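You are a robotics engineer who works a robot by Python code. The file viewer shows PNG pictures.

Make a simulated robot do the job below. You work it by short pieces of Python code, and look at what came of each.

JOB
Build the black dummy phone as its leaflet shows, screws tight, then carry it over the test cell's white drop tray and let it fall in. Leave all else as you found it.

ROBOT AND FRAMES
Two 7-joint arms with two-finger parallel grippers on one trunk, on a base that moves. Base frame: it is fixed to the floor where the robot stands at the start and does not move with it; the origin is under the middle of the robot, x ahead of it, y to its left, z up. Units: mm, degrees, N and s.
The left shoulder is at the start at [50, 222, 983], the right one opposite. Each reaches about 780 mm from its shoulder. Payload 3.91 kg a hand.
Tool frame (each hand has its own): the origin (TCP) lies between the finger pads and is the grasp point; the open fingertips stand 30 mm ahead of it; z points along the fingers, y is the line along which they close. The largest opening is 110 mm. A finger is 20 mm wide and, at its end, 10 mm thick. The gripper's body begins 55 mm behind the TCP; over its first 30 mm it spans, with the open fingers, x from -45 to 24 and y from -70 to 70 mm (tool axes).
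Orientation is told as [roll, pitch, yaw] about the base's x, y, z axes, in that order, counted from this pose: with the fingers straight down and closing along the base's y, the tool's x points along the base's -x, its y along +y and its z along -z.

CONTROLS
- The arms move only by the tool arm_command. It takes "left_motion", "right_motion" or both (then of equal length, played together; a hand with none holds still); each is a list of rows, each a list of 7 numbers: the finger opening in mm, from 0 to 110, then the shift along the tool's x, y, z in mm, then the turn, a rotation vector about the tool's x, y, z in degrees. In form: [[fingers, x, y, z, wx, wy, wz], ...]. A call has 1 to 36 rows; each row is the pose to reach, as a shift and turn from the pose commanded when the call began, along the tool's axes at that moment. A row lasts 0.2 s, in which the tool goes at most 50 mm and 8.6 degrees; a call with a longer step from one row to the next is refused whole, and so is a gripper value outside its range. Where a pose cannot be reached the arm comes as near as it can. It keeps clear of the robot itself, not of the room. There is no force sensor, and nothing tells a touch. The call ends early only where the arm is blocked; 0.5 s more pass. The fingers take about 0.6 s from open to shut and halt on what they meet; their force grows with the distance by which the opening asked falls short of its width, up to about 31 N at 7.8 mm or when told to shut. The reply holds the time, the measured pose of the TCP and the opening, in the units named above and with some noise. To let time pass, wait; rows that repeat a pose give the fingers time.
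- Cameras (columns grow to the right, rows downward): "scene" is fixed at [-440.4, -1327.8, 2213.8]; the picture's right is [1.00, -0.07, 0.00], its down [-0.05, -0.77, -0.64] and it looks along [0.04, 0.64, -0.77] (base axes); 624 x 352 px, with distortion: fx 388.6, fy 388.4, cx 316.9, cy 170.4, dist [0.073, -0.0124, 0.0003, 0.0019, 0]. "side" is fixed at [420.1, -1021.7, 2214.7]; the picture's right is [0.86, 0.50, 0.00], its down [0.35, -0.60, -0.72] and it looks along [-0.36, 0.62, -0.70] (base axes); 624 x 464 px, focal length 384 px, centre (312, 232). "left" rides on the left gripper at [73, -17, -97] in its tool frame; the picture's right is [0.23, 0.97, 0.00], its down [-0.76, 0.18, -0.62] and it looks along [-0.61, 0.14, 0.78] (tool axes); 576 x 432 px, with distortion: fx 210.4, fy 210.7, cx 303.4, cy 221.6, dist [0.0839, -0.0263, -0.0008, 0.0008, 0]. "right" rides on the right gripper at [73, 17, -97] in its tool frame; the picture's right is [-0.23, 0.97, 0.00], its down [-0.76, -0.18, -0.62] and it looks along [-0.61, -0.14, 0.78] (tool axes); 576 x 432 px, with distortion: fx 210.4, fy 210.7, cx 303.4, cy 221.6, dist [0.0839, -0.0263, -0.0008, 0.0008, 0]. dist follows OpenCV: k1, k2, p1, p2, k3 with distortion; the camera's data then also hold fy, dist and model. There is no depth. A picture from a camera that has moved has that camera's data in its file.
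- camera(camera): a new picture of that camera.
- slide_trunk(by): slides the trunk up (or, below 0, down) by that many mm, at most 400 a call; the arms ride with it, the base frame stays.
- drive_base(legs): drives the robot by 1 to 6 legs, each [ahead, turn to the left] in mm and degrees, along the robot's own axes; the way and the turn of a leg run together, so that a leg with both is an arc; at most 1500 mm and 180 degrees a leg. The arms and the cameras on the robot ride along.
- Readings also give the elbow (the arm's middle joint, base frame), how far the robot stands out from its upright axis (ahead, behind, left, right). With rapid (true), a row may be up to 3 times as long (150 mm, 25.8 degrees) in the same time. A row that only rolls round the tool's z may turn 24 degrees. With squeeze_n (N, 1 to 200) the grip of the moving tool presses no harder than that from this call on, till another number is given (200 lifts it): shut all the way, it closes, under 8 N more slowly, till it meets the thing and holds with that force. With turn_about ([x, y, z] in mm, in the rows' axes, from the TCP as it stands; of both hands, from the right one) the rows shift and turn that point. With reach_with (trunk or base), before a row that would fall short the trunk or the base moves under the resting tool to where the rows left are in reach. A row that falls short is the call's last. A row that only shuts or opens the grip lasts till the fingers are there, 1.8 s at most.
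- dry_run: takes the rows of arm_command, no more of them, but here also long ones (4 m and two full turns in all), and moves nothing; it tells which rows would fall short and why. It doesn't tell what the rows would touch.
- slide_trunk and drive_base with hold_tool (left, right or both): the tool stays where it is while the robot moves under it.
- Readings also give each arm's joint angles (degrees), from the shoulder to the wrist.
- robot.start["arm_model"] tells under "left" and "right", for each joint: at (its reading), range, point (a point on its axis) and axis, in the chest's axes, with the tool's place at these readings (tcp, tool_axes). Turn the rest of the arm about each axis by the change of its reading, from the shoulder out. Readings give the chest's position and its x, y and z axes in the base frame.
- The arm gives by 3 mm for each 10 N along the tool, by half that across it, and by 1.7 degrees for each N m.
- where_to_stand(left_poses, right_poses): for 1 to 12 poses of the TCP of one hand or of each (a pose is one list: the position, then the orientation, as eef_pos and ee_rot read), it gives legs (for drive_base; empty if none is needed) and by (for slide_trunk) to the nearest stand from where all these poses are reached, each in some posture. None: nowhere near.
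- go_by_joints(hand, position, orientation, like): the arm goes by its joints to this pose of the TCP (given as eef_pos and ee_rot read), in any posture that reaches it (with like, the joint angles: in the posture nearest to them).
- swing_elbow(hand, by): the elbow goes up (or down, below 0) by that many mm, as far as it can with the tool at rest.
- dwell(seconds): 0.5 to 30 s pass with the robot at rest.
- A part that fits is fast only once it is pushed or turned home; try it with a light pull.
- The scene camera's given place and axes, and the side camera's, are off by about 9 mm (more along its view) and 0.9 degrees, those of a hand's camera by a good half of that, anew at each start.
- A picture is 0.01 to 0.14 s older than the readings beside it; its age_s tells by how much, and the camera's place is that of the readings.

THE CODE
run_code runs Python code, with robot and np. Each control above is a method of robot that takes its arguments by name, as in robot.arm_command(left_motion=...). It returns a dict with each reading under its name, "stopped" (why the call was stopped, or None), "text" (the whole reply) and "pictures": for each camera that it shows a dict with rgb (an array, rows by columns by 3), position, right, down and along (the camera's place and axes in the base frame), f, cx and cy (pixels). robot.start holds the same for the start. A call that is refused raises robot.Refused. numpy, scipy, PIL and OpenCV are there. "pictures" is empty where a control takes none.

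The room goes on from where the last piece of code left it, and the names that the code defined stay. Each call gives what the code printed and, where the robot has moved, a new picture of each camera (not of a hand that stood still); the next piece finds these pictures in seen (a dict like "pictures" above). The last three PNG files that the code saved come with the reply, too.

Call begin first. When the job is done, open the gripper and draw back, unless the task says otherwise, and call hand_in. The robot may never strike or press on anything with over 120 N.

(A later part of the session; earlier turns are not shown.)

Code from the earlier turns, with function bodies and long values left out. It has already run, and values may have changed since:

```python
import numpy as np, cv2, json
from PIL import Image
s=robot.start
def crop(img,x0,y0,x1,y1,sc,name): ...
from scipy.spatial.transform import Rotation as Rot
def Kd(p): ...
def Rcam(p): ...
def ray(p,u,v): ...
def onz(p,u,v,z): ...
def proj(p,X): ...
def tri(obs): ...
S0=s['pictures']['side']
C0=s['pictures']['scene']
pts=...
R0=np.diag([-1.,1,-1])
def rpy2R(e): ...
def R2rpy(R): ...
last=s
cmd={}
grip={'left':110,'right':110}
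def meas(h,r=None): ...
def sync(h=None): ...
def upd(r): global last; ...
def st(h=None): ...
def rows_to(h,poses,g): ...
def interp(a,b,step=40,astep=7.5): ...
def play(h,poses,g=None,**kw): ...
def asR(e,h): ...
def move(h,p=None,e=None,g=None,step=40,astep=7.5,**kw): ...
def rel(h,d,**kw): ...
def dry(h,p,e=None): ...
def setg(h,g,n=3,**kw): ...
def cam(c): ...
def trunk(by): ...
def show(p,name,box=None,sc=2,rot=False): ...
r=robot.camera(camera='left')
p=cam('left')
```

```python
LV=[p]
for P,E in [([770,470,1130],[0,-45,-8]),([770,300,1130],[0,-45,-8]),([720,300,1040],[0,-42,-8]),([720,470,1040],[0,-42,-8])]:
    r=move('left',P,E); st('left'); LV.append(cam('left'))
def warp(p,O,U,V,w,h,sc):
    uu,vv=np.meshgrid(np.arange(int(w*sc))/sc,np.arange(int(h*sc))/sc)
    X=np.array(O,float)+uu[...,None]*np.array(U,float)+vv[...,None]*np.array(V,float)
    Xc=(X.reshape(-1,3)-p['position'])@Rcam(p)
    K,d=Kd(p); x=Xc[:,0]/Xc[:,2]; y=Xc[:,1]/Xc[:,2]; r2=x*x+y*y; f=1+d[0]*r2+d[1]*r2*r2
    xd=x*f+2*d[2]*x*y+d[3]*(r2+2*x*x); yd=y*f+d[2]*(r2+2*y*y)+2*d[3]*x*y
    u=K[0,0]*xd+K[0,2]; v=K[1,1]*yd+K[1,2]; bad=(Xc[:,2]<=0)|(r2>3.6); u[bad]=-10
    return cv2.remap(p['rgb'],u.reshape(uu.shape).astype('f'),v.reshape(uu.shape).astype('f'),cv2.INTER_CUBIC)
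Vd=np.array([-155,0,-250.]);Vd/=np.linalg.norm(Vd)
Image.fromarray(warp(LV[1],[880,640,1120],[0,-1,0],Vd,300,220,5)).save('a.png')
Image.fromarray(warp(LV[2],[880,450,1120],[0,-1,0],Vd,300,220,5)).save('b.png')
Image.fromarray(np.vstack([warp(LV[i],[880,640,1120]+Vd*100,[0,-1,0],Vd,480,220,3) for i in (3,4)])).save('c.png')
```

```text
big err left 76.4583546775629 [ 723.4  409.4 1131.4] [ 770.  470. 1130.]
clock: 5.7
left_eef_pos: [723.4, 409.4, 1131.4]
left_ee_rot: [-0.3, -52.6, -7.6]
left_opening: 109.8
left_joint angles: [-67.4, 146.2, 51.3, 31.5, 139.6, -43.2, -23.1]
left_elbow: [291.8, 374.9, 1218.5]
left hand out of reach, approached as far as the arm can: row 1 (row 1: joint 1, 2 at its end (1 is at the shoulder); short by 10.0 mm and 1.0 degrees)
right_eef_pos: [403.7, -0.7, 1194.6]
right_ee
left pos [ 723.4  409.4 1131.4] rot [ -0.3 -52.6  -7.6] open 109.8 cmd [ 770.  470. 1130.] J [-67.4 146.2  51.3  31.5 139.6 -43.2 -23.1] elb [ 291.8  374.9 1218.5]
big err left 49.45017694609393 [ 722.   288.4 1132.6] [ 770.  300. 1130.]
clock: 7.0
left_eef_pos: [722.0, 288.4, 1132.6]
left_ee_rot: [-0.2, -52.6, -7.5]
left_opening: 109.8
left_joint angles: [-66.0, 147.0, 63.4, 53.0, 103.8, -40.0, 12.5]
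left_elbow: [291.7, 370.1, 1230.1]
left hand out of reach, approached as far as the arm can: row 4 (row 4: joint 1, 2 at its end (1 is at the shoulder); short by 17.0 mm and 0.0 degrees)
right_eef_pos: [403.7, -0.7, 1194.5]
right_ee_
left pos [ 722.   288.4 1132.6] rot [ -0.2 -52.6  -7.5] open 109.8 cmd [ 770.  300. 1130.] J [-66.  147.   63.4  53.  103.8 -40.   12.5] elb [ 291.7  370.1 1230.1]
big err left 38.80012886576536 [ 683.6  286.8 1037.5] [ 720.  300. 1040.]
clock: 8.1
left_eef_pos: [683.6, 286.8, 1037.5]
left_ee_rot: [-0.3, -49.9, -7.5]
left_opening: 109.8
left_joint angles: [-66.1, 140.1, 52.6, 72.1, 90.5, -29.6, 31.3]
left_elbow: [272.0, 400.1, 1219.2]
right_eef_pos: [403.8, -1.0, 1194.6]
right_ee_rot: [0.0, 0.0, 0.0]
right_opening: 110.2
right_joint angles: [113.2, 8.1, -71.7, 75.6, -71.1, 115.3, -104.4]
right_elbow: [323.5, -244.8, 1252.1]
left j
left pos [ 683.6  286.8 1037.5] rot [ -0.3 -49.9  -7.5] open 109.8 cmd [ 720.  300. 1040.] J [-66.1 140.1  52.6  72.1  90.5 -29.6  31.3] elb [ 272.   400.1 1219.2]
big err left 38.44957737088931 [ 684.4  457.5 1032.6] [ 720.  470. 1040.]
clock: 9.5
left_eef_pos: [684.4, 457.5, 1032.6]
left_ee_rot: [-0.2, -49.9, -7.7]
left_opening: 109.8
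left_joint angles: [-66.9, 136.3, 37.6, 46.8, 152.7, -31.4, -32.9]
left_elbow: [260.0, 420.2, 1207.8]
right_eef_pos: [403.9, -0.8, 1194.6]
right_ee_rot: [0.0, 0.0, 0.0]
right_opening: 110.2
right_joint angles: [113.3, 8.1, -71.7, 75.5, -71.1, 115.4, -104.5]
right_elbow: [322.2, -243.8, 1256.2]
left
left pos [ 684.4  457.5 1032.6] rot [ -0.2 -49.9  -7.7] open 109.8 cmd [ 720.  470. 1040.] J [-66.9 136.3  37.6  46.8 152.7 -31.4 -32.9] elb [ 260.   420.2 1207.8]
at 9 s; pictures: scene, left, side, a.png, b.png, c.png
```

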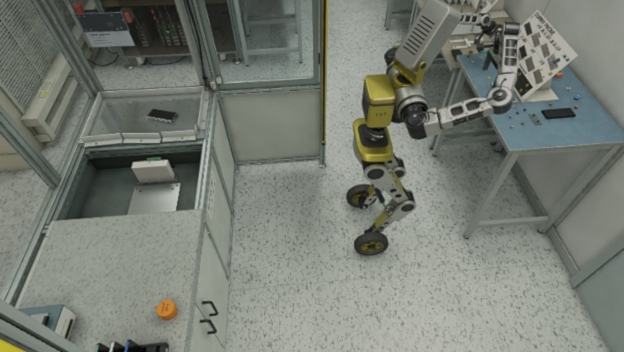

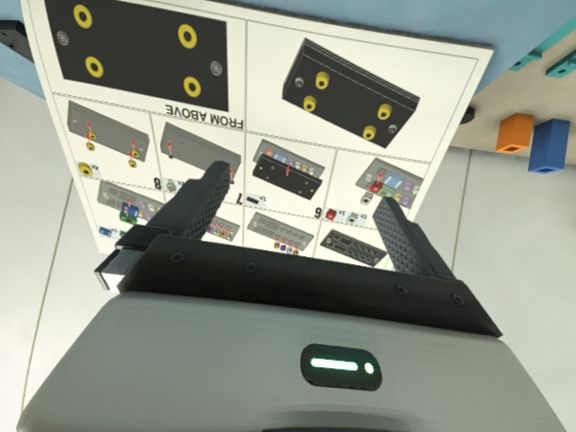

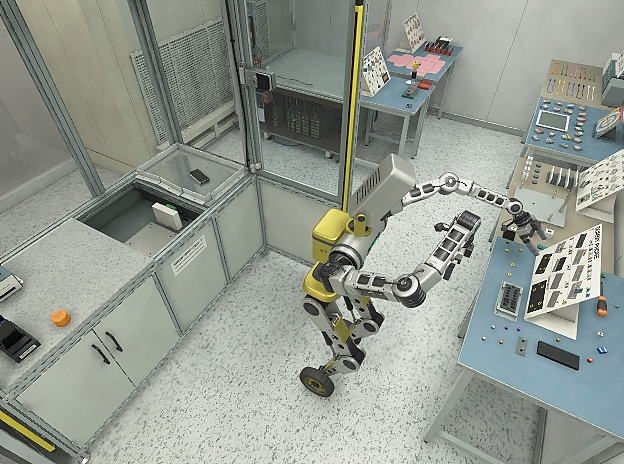

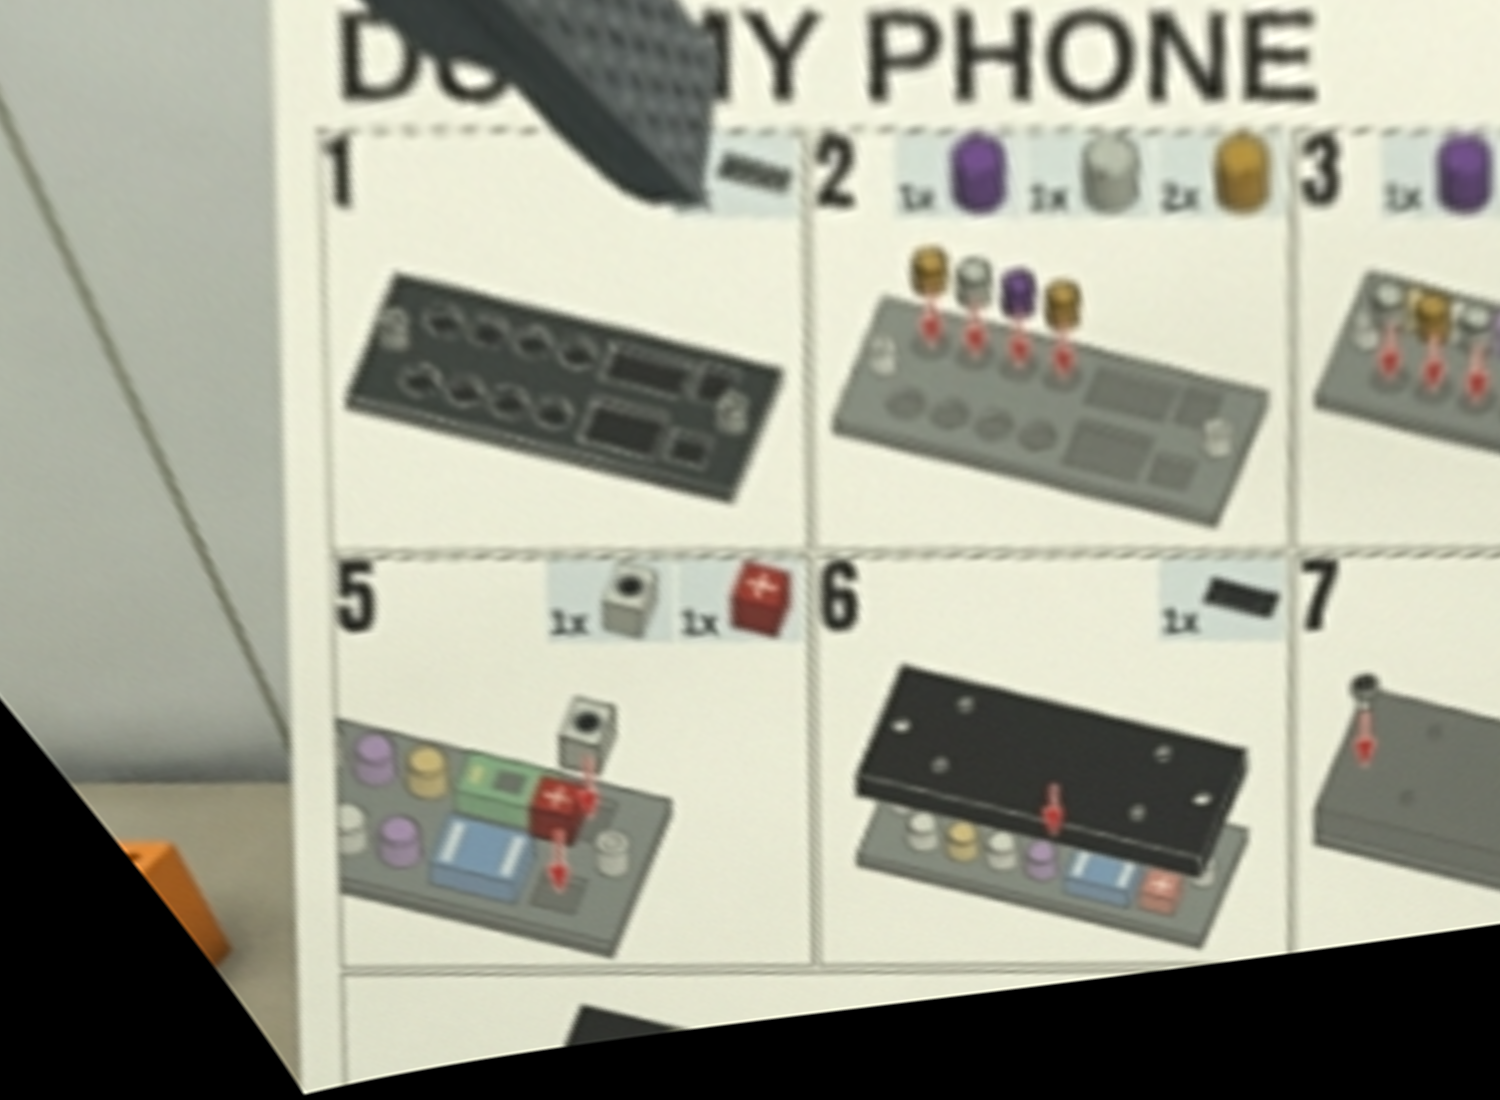

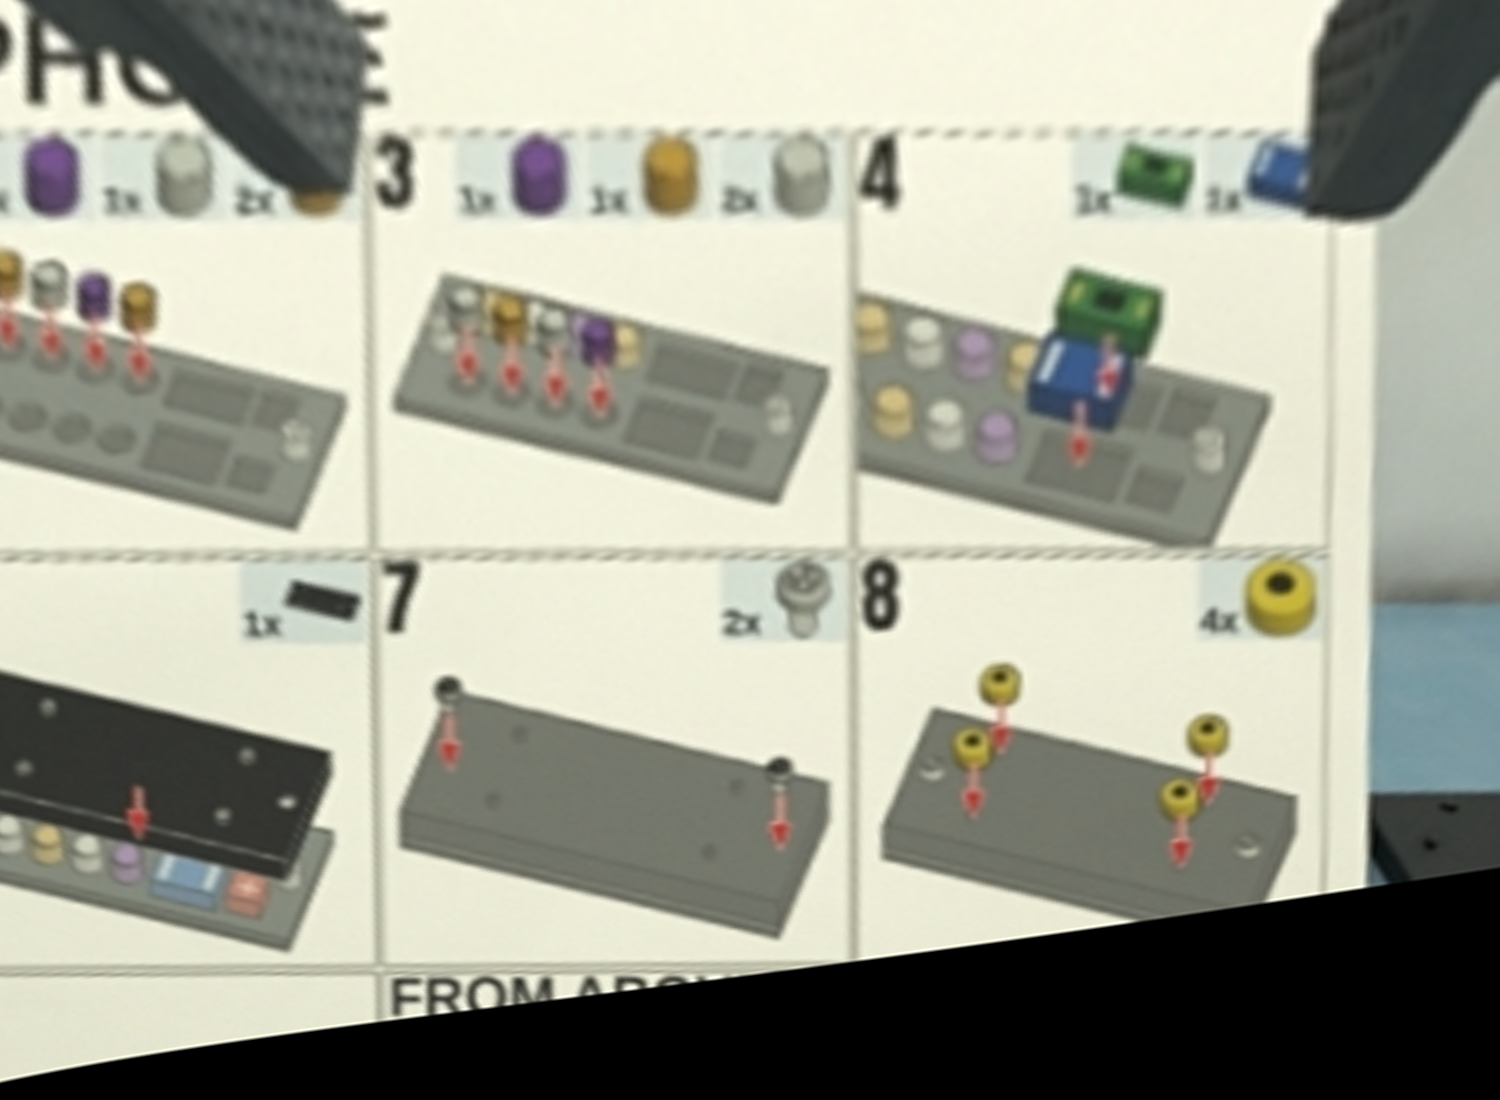

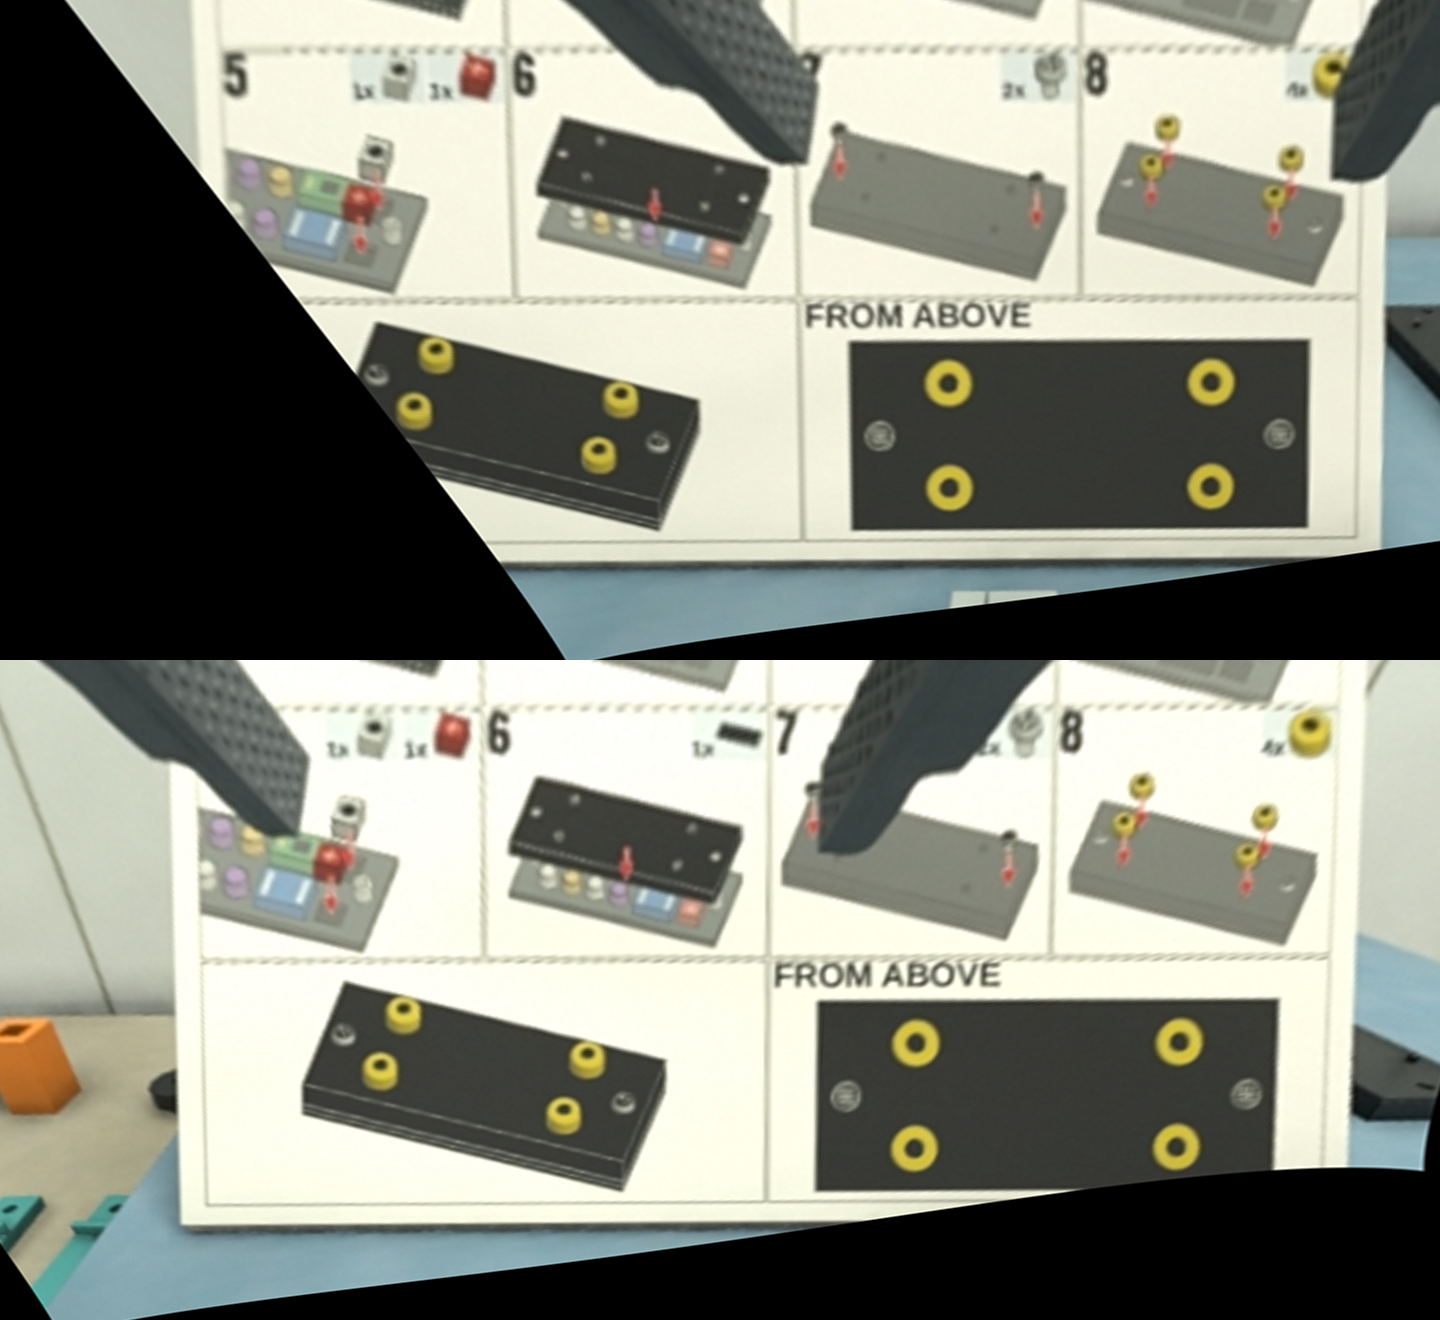

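```python
print(last['text'])
class Short(Exception): pass
def odd(r):
    keys=[k for k in r if k not in('text','stopped','pictures')]
    return [l for l in r['text'].split('\n') if not any(l.startswith(k+':') for k in keys)]
def play(h,poses,g=None,tol=5,**kw):
    if g is None: g=grip[h]
    r=None
    for i in range(0,len(poses),36):
        ch=poses[i:i+36]; gg=g[i:i+36] if hasattr(g,'__len__') else g
        r=upd(robot.arm_command(**{h+'_motion':rows_to(h,ch,gg)},**kw))
        grip[h]=gg[-1] if hasattr(gg,'__len__') else gg
        o=odd(r)
        if o: print('NOTE',o)
        if r['stopped'] or 'out of reach' in r['text']:
            sync(h); st(h); raise Short(str(r['stopped']))
        cmd[h]=ch[-1]
    e=np.linalg.norm(meas(h)[0]-cmd[h][0])
    if e>tol: print('big err',h,round(e,1),meas(h)[0],cmd[h][0])
    return r
AM=s['arm_model']
def fk(h,q,full=False):
    m=AM[h]; R=np.eye(3); t=np.zeros(3); P=[];A=[]
    for i in range(7):
        a=np.array(m['axis'][i]);a=a/np.linalg.norm(a); c=np.array(m['point'][i])
        P.append(R@c+t);A.append(R@a)
        Ri=Rot.from_rotvec(a*np.radians(q[i]-m['at'][i])).as_matrix()
        t=t+R@(c-Ri@c); R=R@Ri
    p=R@np.array(m['tcp'])+t; Rt=R@np.array(m['tool_axes']).T
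    return (p,Rt,np.array(P),np.array(A)) if full else (p,Rt)
def chest(): return np.array(last['chest position']),np.array(last['chest axes']).T
from scipy.optimize import least_squares
def ik(h,p,R,q0,ch=None,w=0.02):
    c,Rc=ch or chest(); pl=Rc.T@(np.array(p,float)-c); Rl=Rc.T@R
    rg=np.array(AM[h]['range']); mid=rg.mean(1); half=(rg[:,1]-rg[:,0])/2
    def f(q):
        pp,RR=fk(h,q); return np.r_[pp-pl,Rot.from_matrix(RR@Rl.T).as_rotvec(degrees=True)*3,w*20*((q-mid)/half)**3]
    o=least_squares(f,np.clip(q0,rg[:,0]+1,rg[:,1]-1),bounds=(rg[:,0],rg[:,1]))
    return o.x,np.linalg.norm(o.fun[:6])
for h in('left','right'):
    p_,R_=fk(h,last[h+'_joint angles']); print(h,p_+chest()[0],R2rpy(R_),meas(h)[0])
sync('left')
move('left',[520,400,1120],[0,-30,0]); st('left')
for q0 in ([113,8,72,75,71,-100,104],[90,30,70,75,70,100,104],[60,40,-70,75,70,-90,0],[60,40,-70,75,-70,90,0]):
    q,e=ik('left',[450,350,1100],rpy2R([0,0,0]),np.array(q0,float)); print(q,e,fk('left',q,1)[2][3]+chest()[0])
```

```text
clock: 9.5
left_eef_pos: [684.4, 457.5, 1032.6]
left_ee_rot: [-0.2, -49.9, -7.7]
left_opening: 109.8
left_joint angles: [-66.9, 136.3, 37.6, 46.8, 152.7, -31.4, -32.9]
left_elbow: [260.0, 420.2, 1207.8]
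right_eef_pos: [403.9, -0.8, 1194.6]
right_ee_rot: [0.0, 0.0, 0.0]
right_opening: 110.2
right_joint angles: [113.3, 8.1, -71.7, 75.5, -71.1, 115.4, -104.5]
right_elbow: [322.2, -243.8, 1256.2]
left joints allow a turn about the tool's z of: [140.0, -210.0]
trunk travel left (down, up): [-375.0, 107.0]
robot x, y, heading: [-3.7, -1.3, -0.0]
stands out: [721.0, 293.0, 536.0, 313.0]
chest position: [-0.8, 0.2, 1133.4]
chest axes: [[1.0, 0.0, -0.0001], [0.0, 1.0, 0.0], [0.0001, 0.0, 1.0]]
left [ 682.8  458.6 1033.5] [ -0.3 -49.9  -7.7] [ 684.4  457.5 1032.6]
right [ 402.7   -0.9 1196. ] [-0.  -0.1 -0. ] [ 403.9   -0.8 1194.6]
left pos [ 519.7  402.2 1120. ] rot [  0.1 -30.    0. ] open 109.8 cmd [ 520.  400. 1120.] J [-20.  134.   13.4  89.9 125.3 -50.5  12.1] elb [ 141.8  432.9 1321.9]
[ 121.5   59.  -104.4   88.1  105.6 -103.4   28.8] 0.0007613490041173673 [ 196.5  467.7 1218. ]
[135.8 -19.4 125.4  88.1  46.   79.2 129.5] 0.0012322044865611123 [ 257.2  138.9 1330.3]
[ 121.5   59.  -104.4   88.1  105.6 -103.4   28.8] 0.0007614179503415721 [ 196.5  467.7 1218. ]
[ 121.3   59.1 -104.    88.1  -74.5  103.5 -151.1] 0.0010114268406330859 [ 196.6  467.8 1217.5]
at 11 s; pictures: scene, left, side
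```

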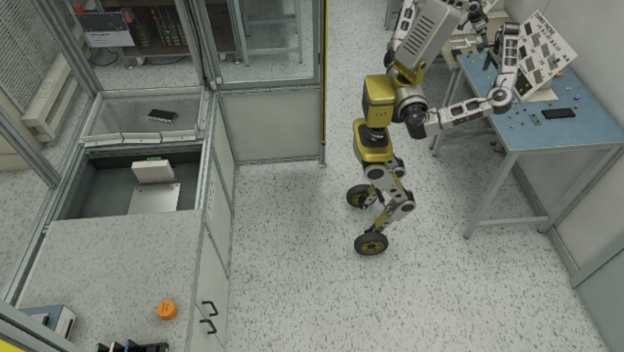

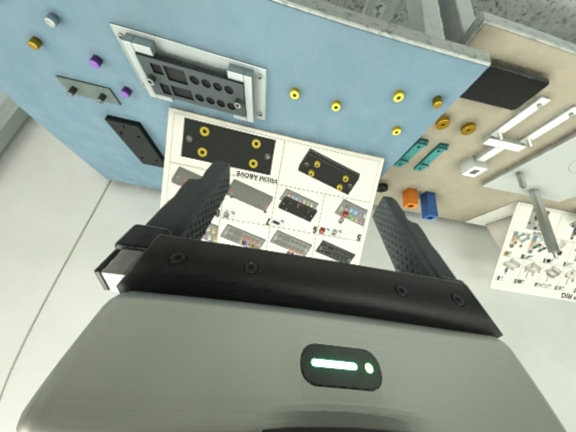

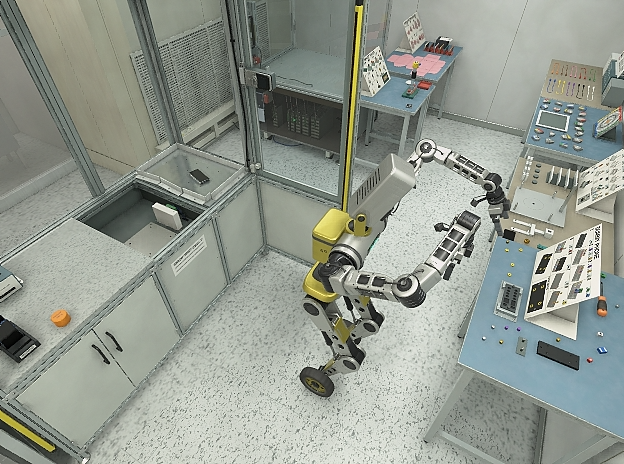

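```python
sync('left'); move('left',[380,400,1200],[0,-30,0]); sync('left')
q,e=ik('left',[400,400,1200],rpy2R([0,-30,0]),np.array([121.5,59,-104,88,105,-103,29.])); print(q,e)
r=upd(robot.go_by_joints(hand='left',position=[400,400,1200],orientation=[0,-30,0],like=list(map(float,q)))); print(r['text']); sync()
print(robot.where_to_stand(left_poses=[[1005,180,890,0,0,0]])['text'])
print(robot.where_to_stand(right_poses=[[1005,180,890,0,0,0]])['text'])
```

```text
[ 122.2   78.6  -78.7  105.5   94.1 -102.8   27.4] 0.0008658986529010805
clock: 16.4
left_eef_pos: [400.9, 400.2, 1199.4]
left_ee_rot: [0.1, -30.1, 0.0]
left_opening: 109.8
left_joint angles: [117.9, 78.5, -73.8, 105.6, 93.2, -103.8, 27.4]
left_elbow: [118.0, 510.1, 1176.6]
right_eef_pos: [403.2, -0.9, 1196.1]
right_ee_rot: [0.0, 0.0, 0.0]
right_opening: 110.2
right_joint angles: [113.2, 8.2, -71.8, 75.8, -71.0, 115.1, -104.4]
right_elbow: [321.3, -246.1, 1256.2]
trunk travel left (down, up): [-375.0, 107.0]
robot x, y, heading: [-3.7, -1.3, -0.0]
stands out: [448.0, 293.0, 572.0, 314.0]
chest position: [0.9, 0.8, 1134.6]
chest axes: [[1.0, 0.0, 0.0001], [0.0, 1.0, -0.0001], [-0.0001, 0.0001, 1.0]]
legs: [[0.0, -31.0], [874.6, 0.0], [0.0, 31.0]]
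by: 0.0
legs: [[0.0, 21.8], [403.9, 0.0], [0.0, 38.2]]
by: -200.0
at 16 s; pictures: scene, left, side
```

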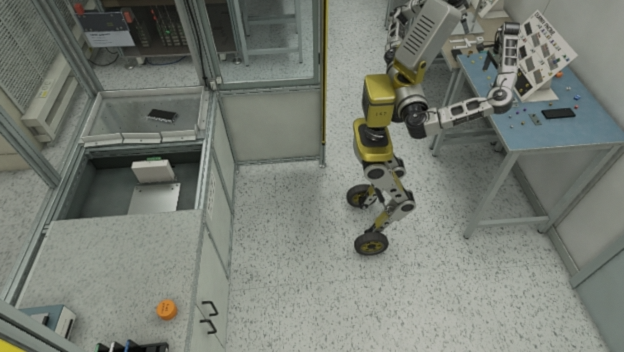

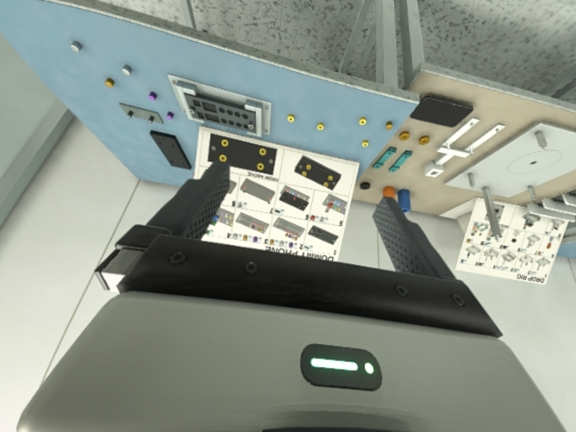

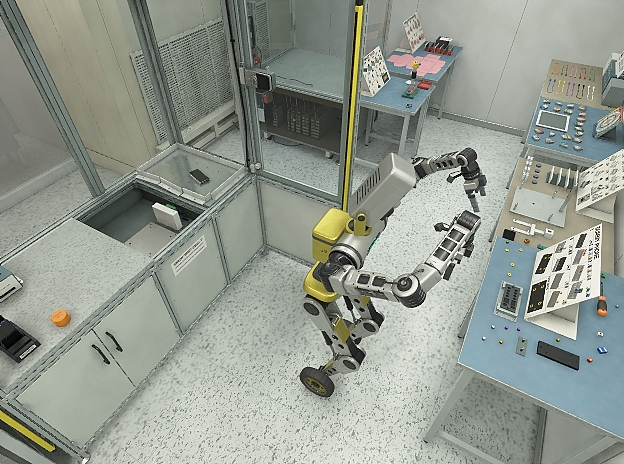

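```python
C=seen['scene'];S=seen['side']
for n,(u,v) in {'post':(324,166),'cellcorner':(238,164),'cabfront':(226,340),'leg FR':(467,237),'leg BR':(541,232),'leg FL':(436,156),'wheelR':(371,254),'wheelL':(360,206)}.items(): print(n,onz(C,u,v,0))
for n,(u,v) in {'legFR':(427,441),'legFL':(459,336),'wheelR':(316,397),'cellcorner':(266,246),'cab':(88,447)}.items(): print(n,onz(S,u,v,0))
show(S,'a.png',(270,120,520,420),4); show(C,'b.png',(320,0,624,270),4)
```

```text
post [-255.   557.6    0. ]
cellcorner [-898.3  622.4    0. ]
cabfront [-882.7 -633.4    0. ]
leg FR [ 610.  -104.7    0. ]
leg BR [1084.8  -95.4    0. ]
leg FL [601.5 597.6   0. ]
wheelR [ -21.  -186.5    0. ]
wheelL [-37.6 178.8   0. ]
legFR [ 602.5 -124.2    0. ]
legFL [582.1 586.9   0. ]
wheelR [ -21.6 -220.     0. ]
cellcorner [-961.5  616.5    0. ]
cab [ -925.5 -1050.3     0. ]
at 16 s; pictures: a.png, b.png
```

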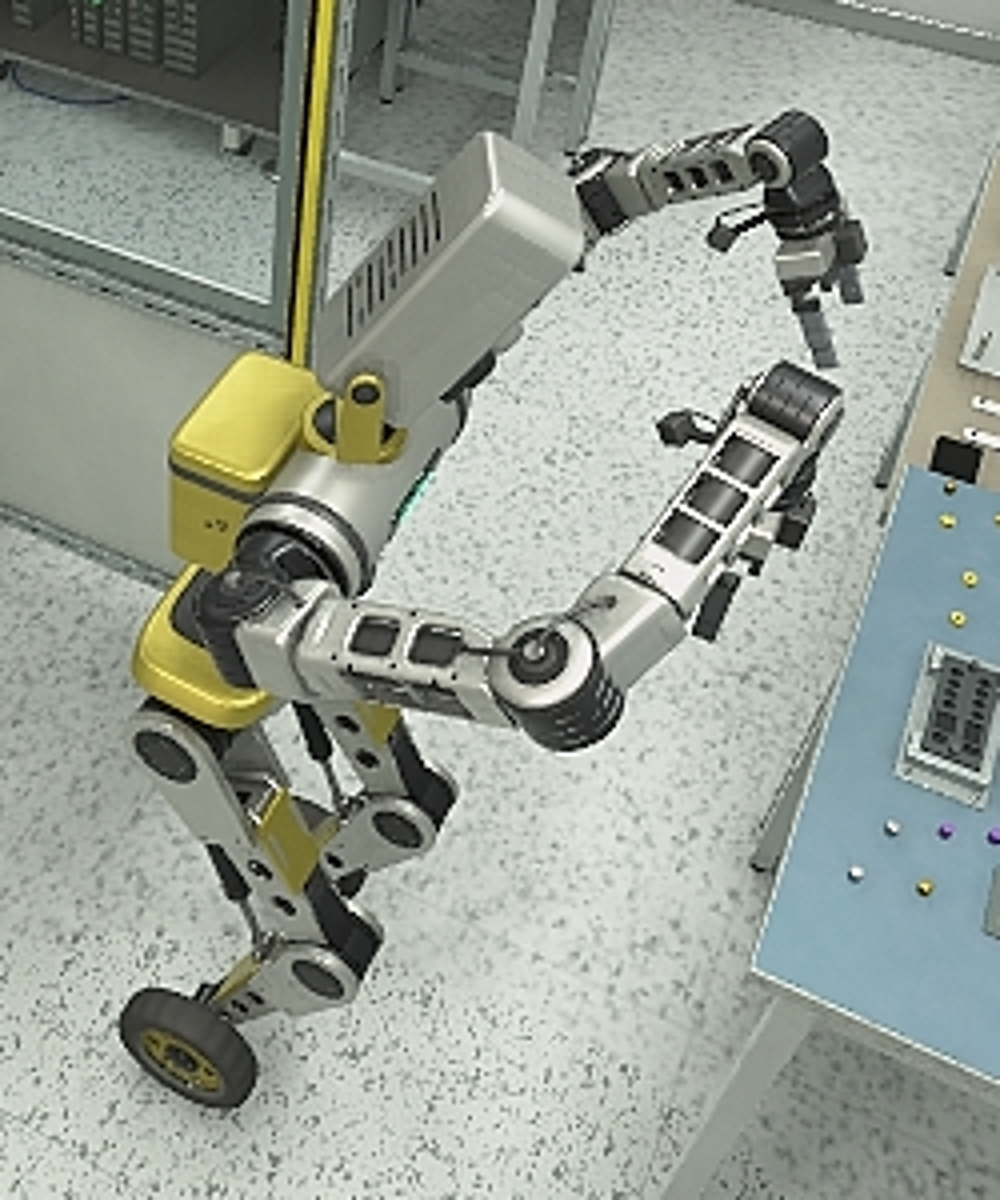

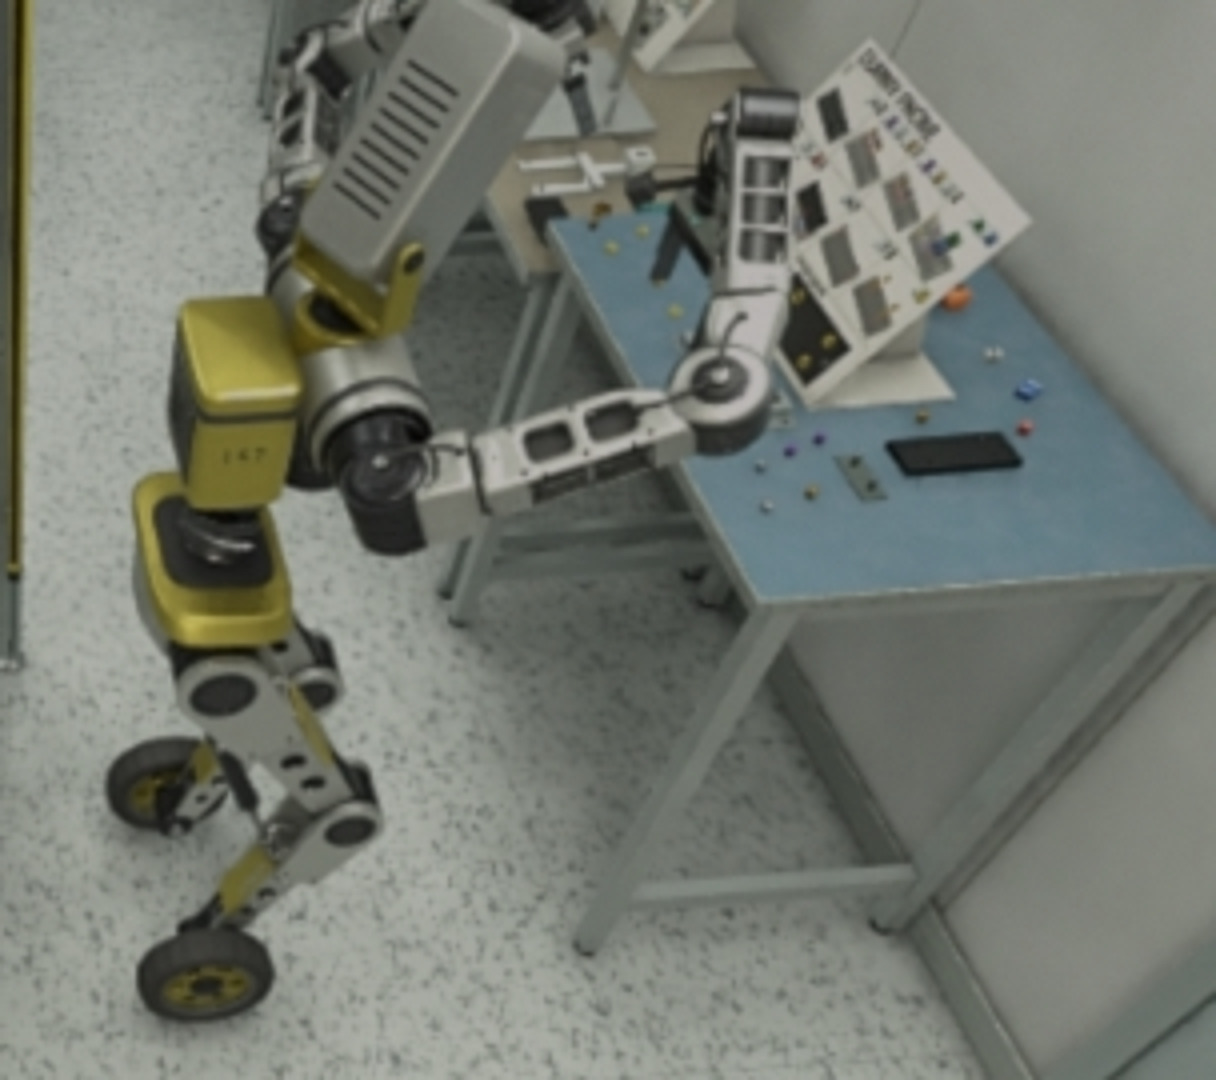

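```python
move('left',[450,230,1180],[0,-30,0]); sync('left')
move('right',[420,-100,1180],[0,-30,0]); sync('right')
r=upd(robot.swing_elbow(hand='left',by=-120)); sync(); st(); print(last['stands out'])
```

```text
left pos [ 447.7  229.4 1180.4] rot [ -0.2 -29.9  -0.1] open 109.8 cmd [ 447.7  229.4 1180.4] J [  93.5   47.5  -50.   109.7   79.2 -113.8   53.6] elb [ 263.3  431.3 1158.5]
right pos [ 420.2  -98.1 1179.1] rot [  0.1 -29.9   0. ] open 110.2 cmd [ 420.2  -98.1 1179.1] J [ 122.6   34.2  -84.7  110.3  -85.6   95.6 -103.5] elb [ 268.1 -374.8 1273.3]
[473.0, 293.0, 505.0, 432.0]
at 20 s; pictures: scene, right, left, side
```

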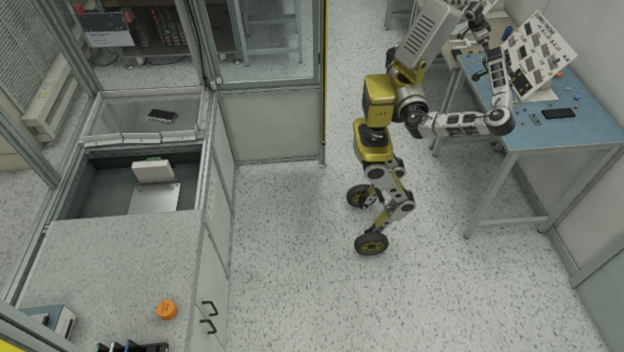

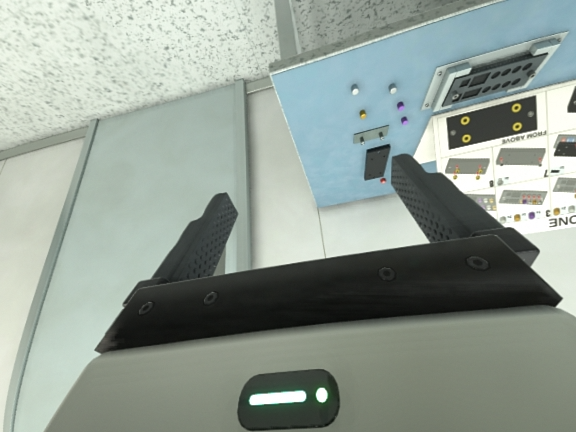

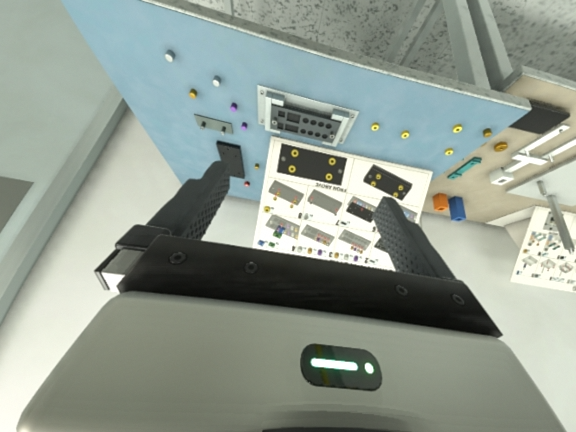

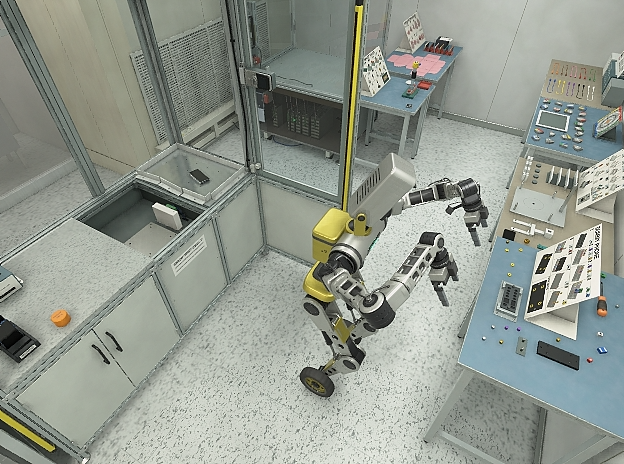

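```python
def drive(legs,**kw):
    r=upd(robot.drive_base(legs=legs,**kw)); sync(); print(r['stopped'],odd(r),r['robot x, y, heading'],r['chest position']); return r
drive([[170,0],[0,60],[200,0],[0,-60]]); st()
```

```text
None [] [275.2, 176.8, -1.1] [273.2, 177.2, 1133.4]
left pos [ 726.1  399.  1179.8] rot [ -0.2 -30.   -1. ] open 109.8 cmd [ 726.1  399.  1179.8] J [  93.5   47.6  -50.1  109.8   79.2 -113.7   53.7] elb [ 540.5  605.  1161.3]
right pos [ 693.9   71.5 1179.9] rot [  0.1 -30.   -0.9] open 110.2 cmd [ 693.9   71.5 1179.9] J [ 122.6   34.3  -84.6  110.4  -85.6   95.6 -103.6] elb [ 532.8 -199.5 1279.8]
at 28 s; pictures: scene, right, left, side
```

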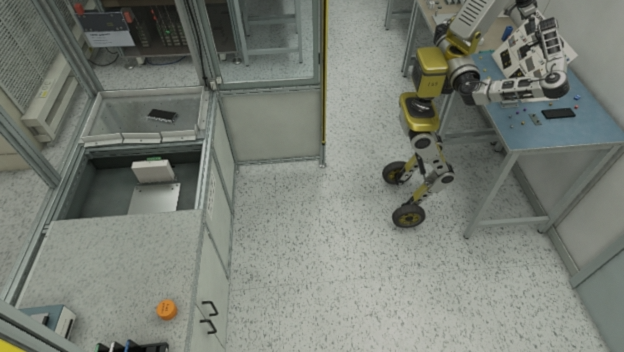

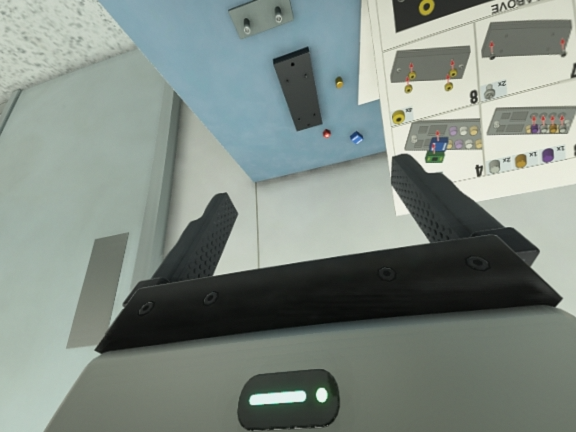

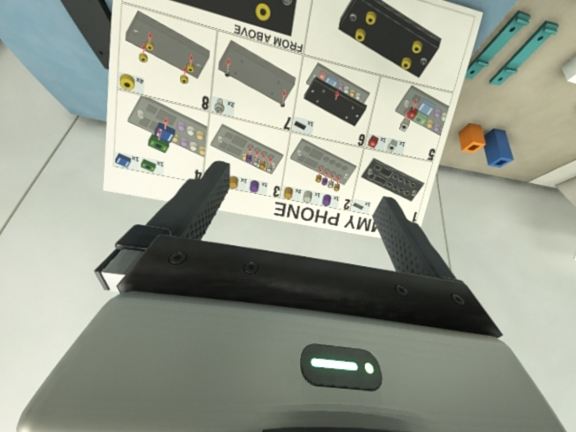

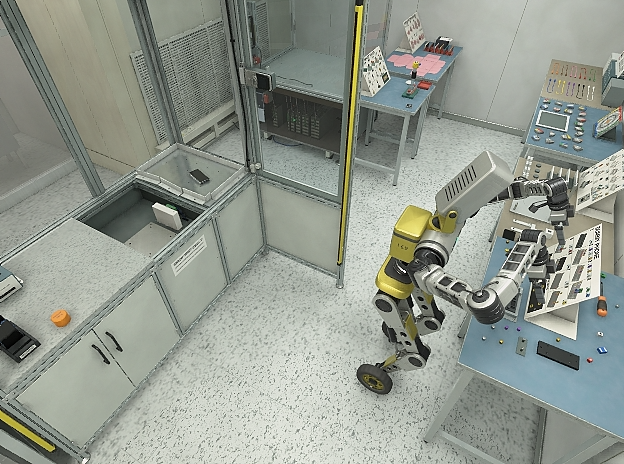

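```python
def mv(h,p=None,e=None,fix=True,**kw):
    p=cmd[h][0].copy() if p is None else np.array(p,float); R=asR(e,h)
    r=move(h,p,R,**kw)
    if fix:
        for _ in range(2):
            pm,Rm=meas(h); ea=np.degrees(Rot.from_matrix(Rm.T@R).magnitude())
            if np.linalg.norm(pm-p)>0.8 or ea>0.3:
                sync(h); r=move(h,p,R,**kw)
            else: break
    return r
mv('left',[640,560,1120],[0,-15,0])
trunk(50)
mv('right',[650,250,1000],[0,-15,0]); st()
RV=[cam('right')]
mv('right',[660,250,940],[0,-10,0]); st('right')
RV.append(cam('right'))
def top(p,x0,x1,y0,y1,z,sc): return warp(p,[x1,y1,z],[0,-1,0],[-1,0,0],y1-y0,x1-x0,sc)
Image.fromarray(top(RV[1],570,730,160,400,872,6)).save('a.png')
show(RV[1],'b.png',sc=2.5,rot=True)
```

```text
left pos [ 642.   559.8 1169. ] rot [ -0.2 -14.9  -0.1] open 109.8 cmd [ 642.2  559.8 1168.8] J [  99.3   83.1  -65.1  113.8   97.3 -107.8   32.3] elb [ 381.4  690.1 1201.7]
right pos [ 648.4  249.9 1000.5] rot [  0.2 -14.8  -0.3] open 110.2 cmd [ 650.  250. 1000.] J [ 99.7   0.7 -99.2  99.9 -96.8  81.5 -80.4] elb [ 614.4  -31.8 1229.9]
right pos [659.  250.9 939.7] rot [  0.  -10.    0.2] open 110.2 cmd [660. 250. 940.] J [  92.6   -0.3 -103.6   93.6  -98.4   77.   -85.4] elb [ 616.1  -27.4 1193.8]
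at 37 s; pictures: scene, right, left, side, a.png, b.png
```

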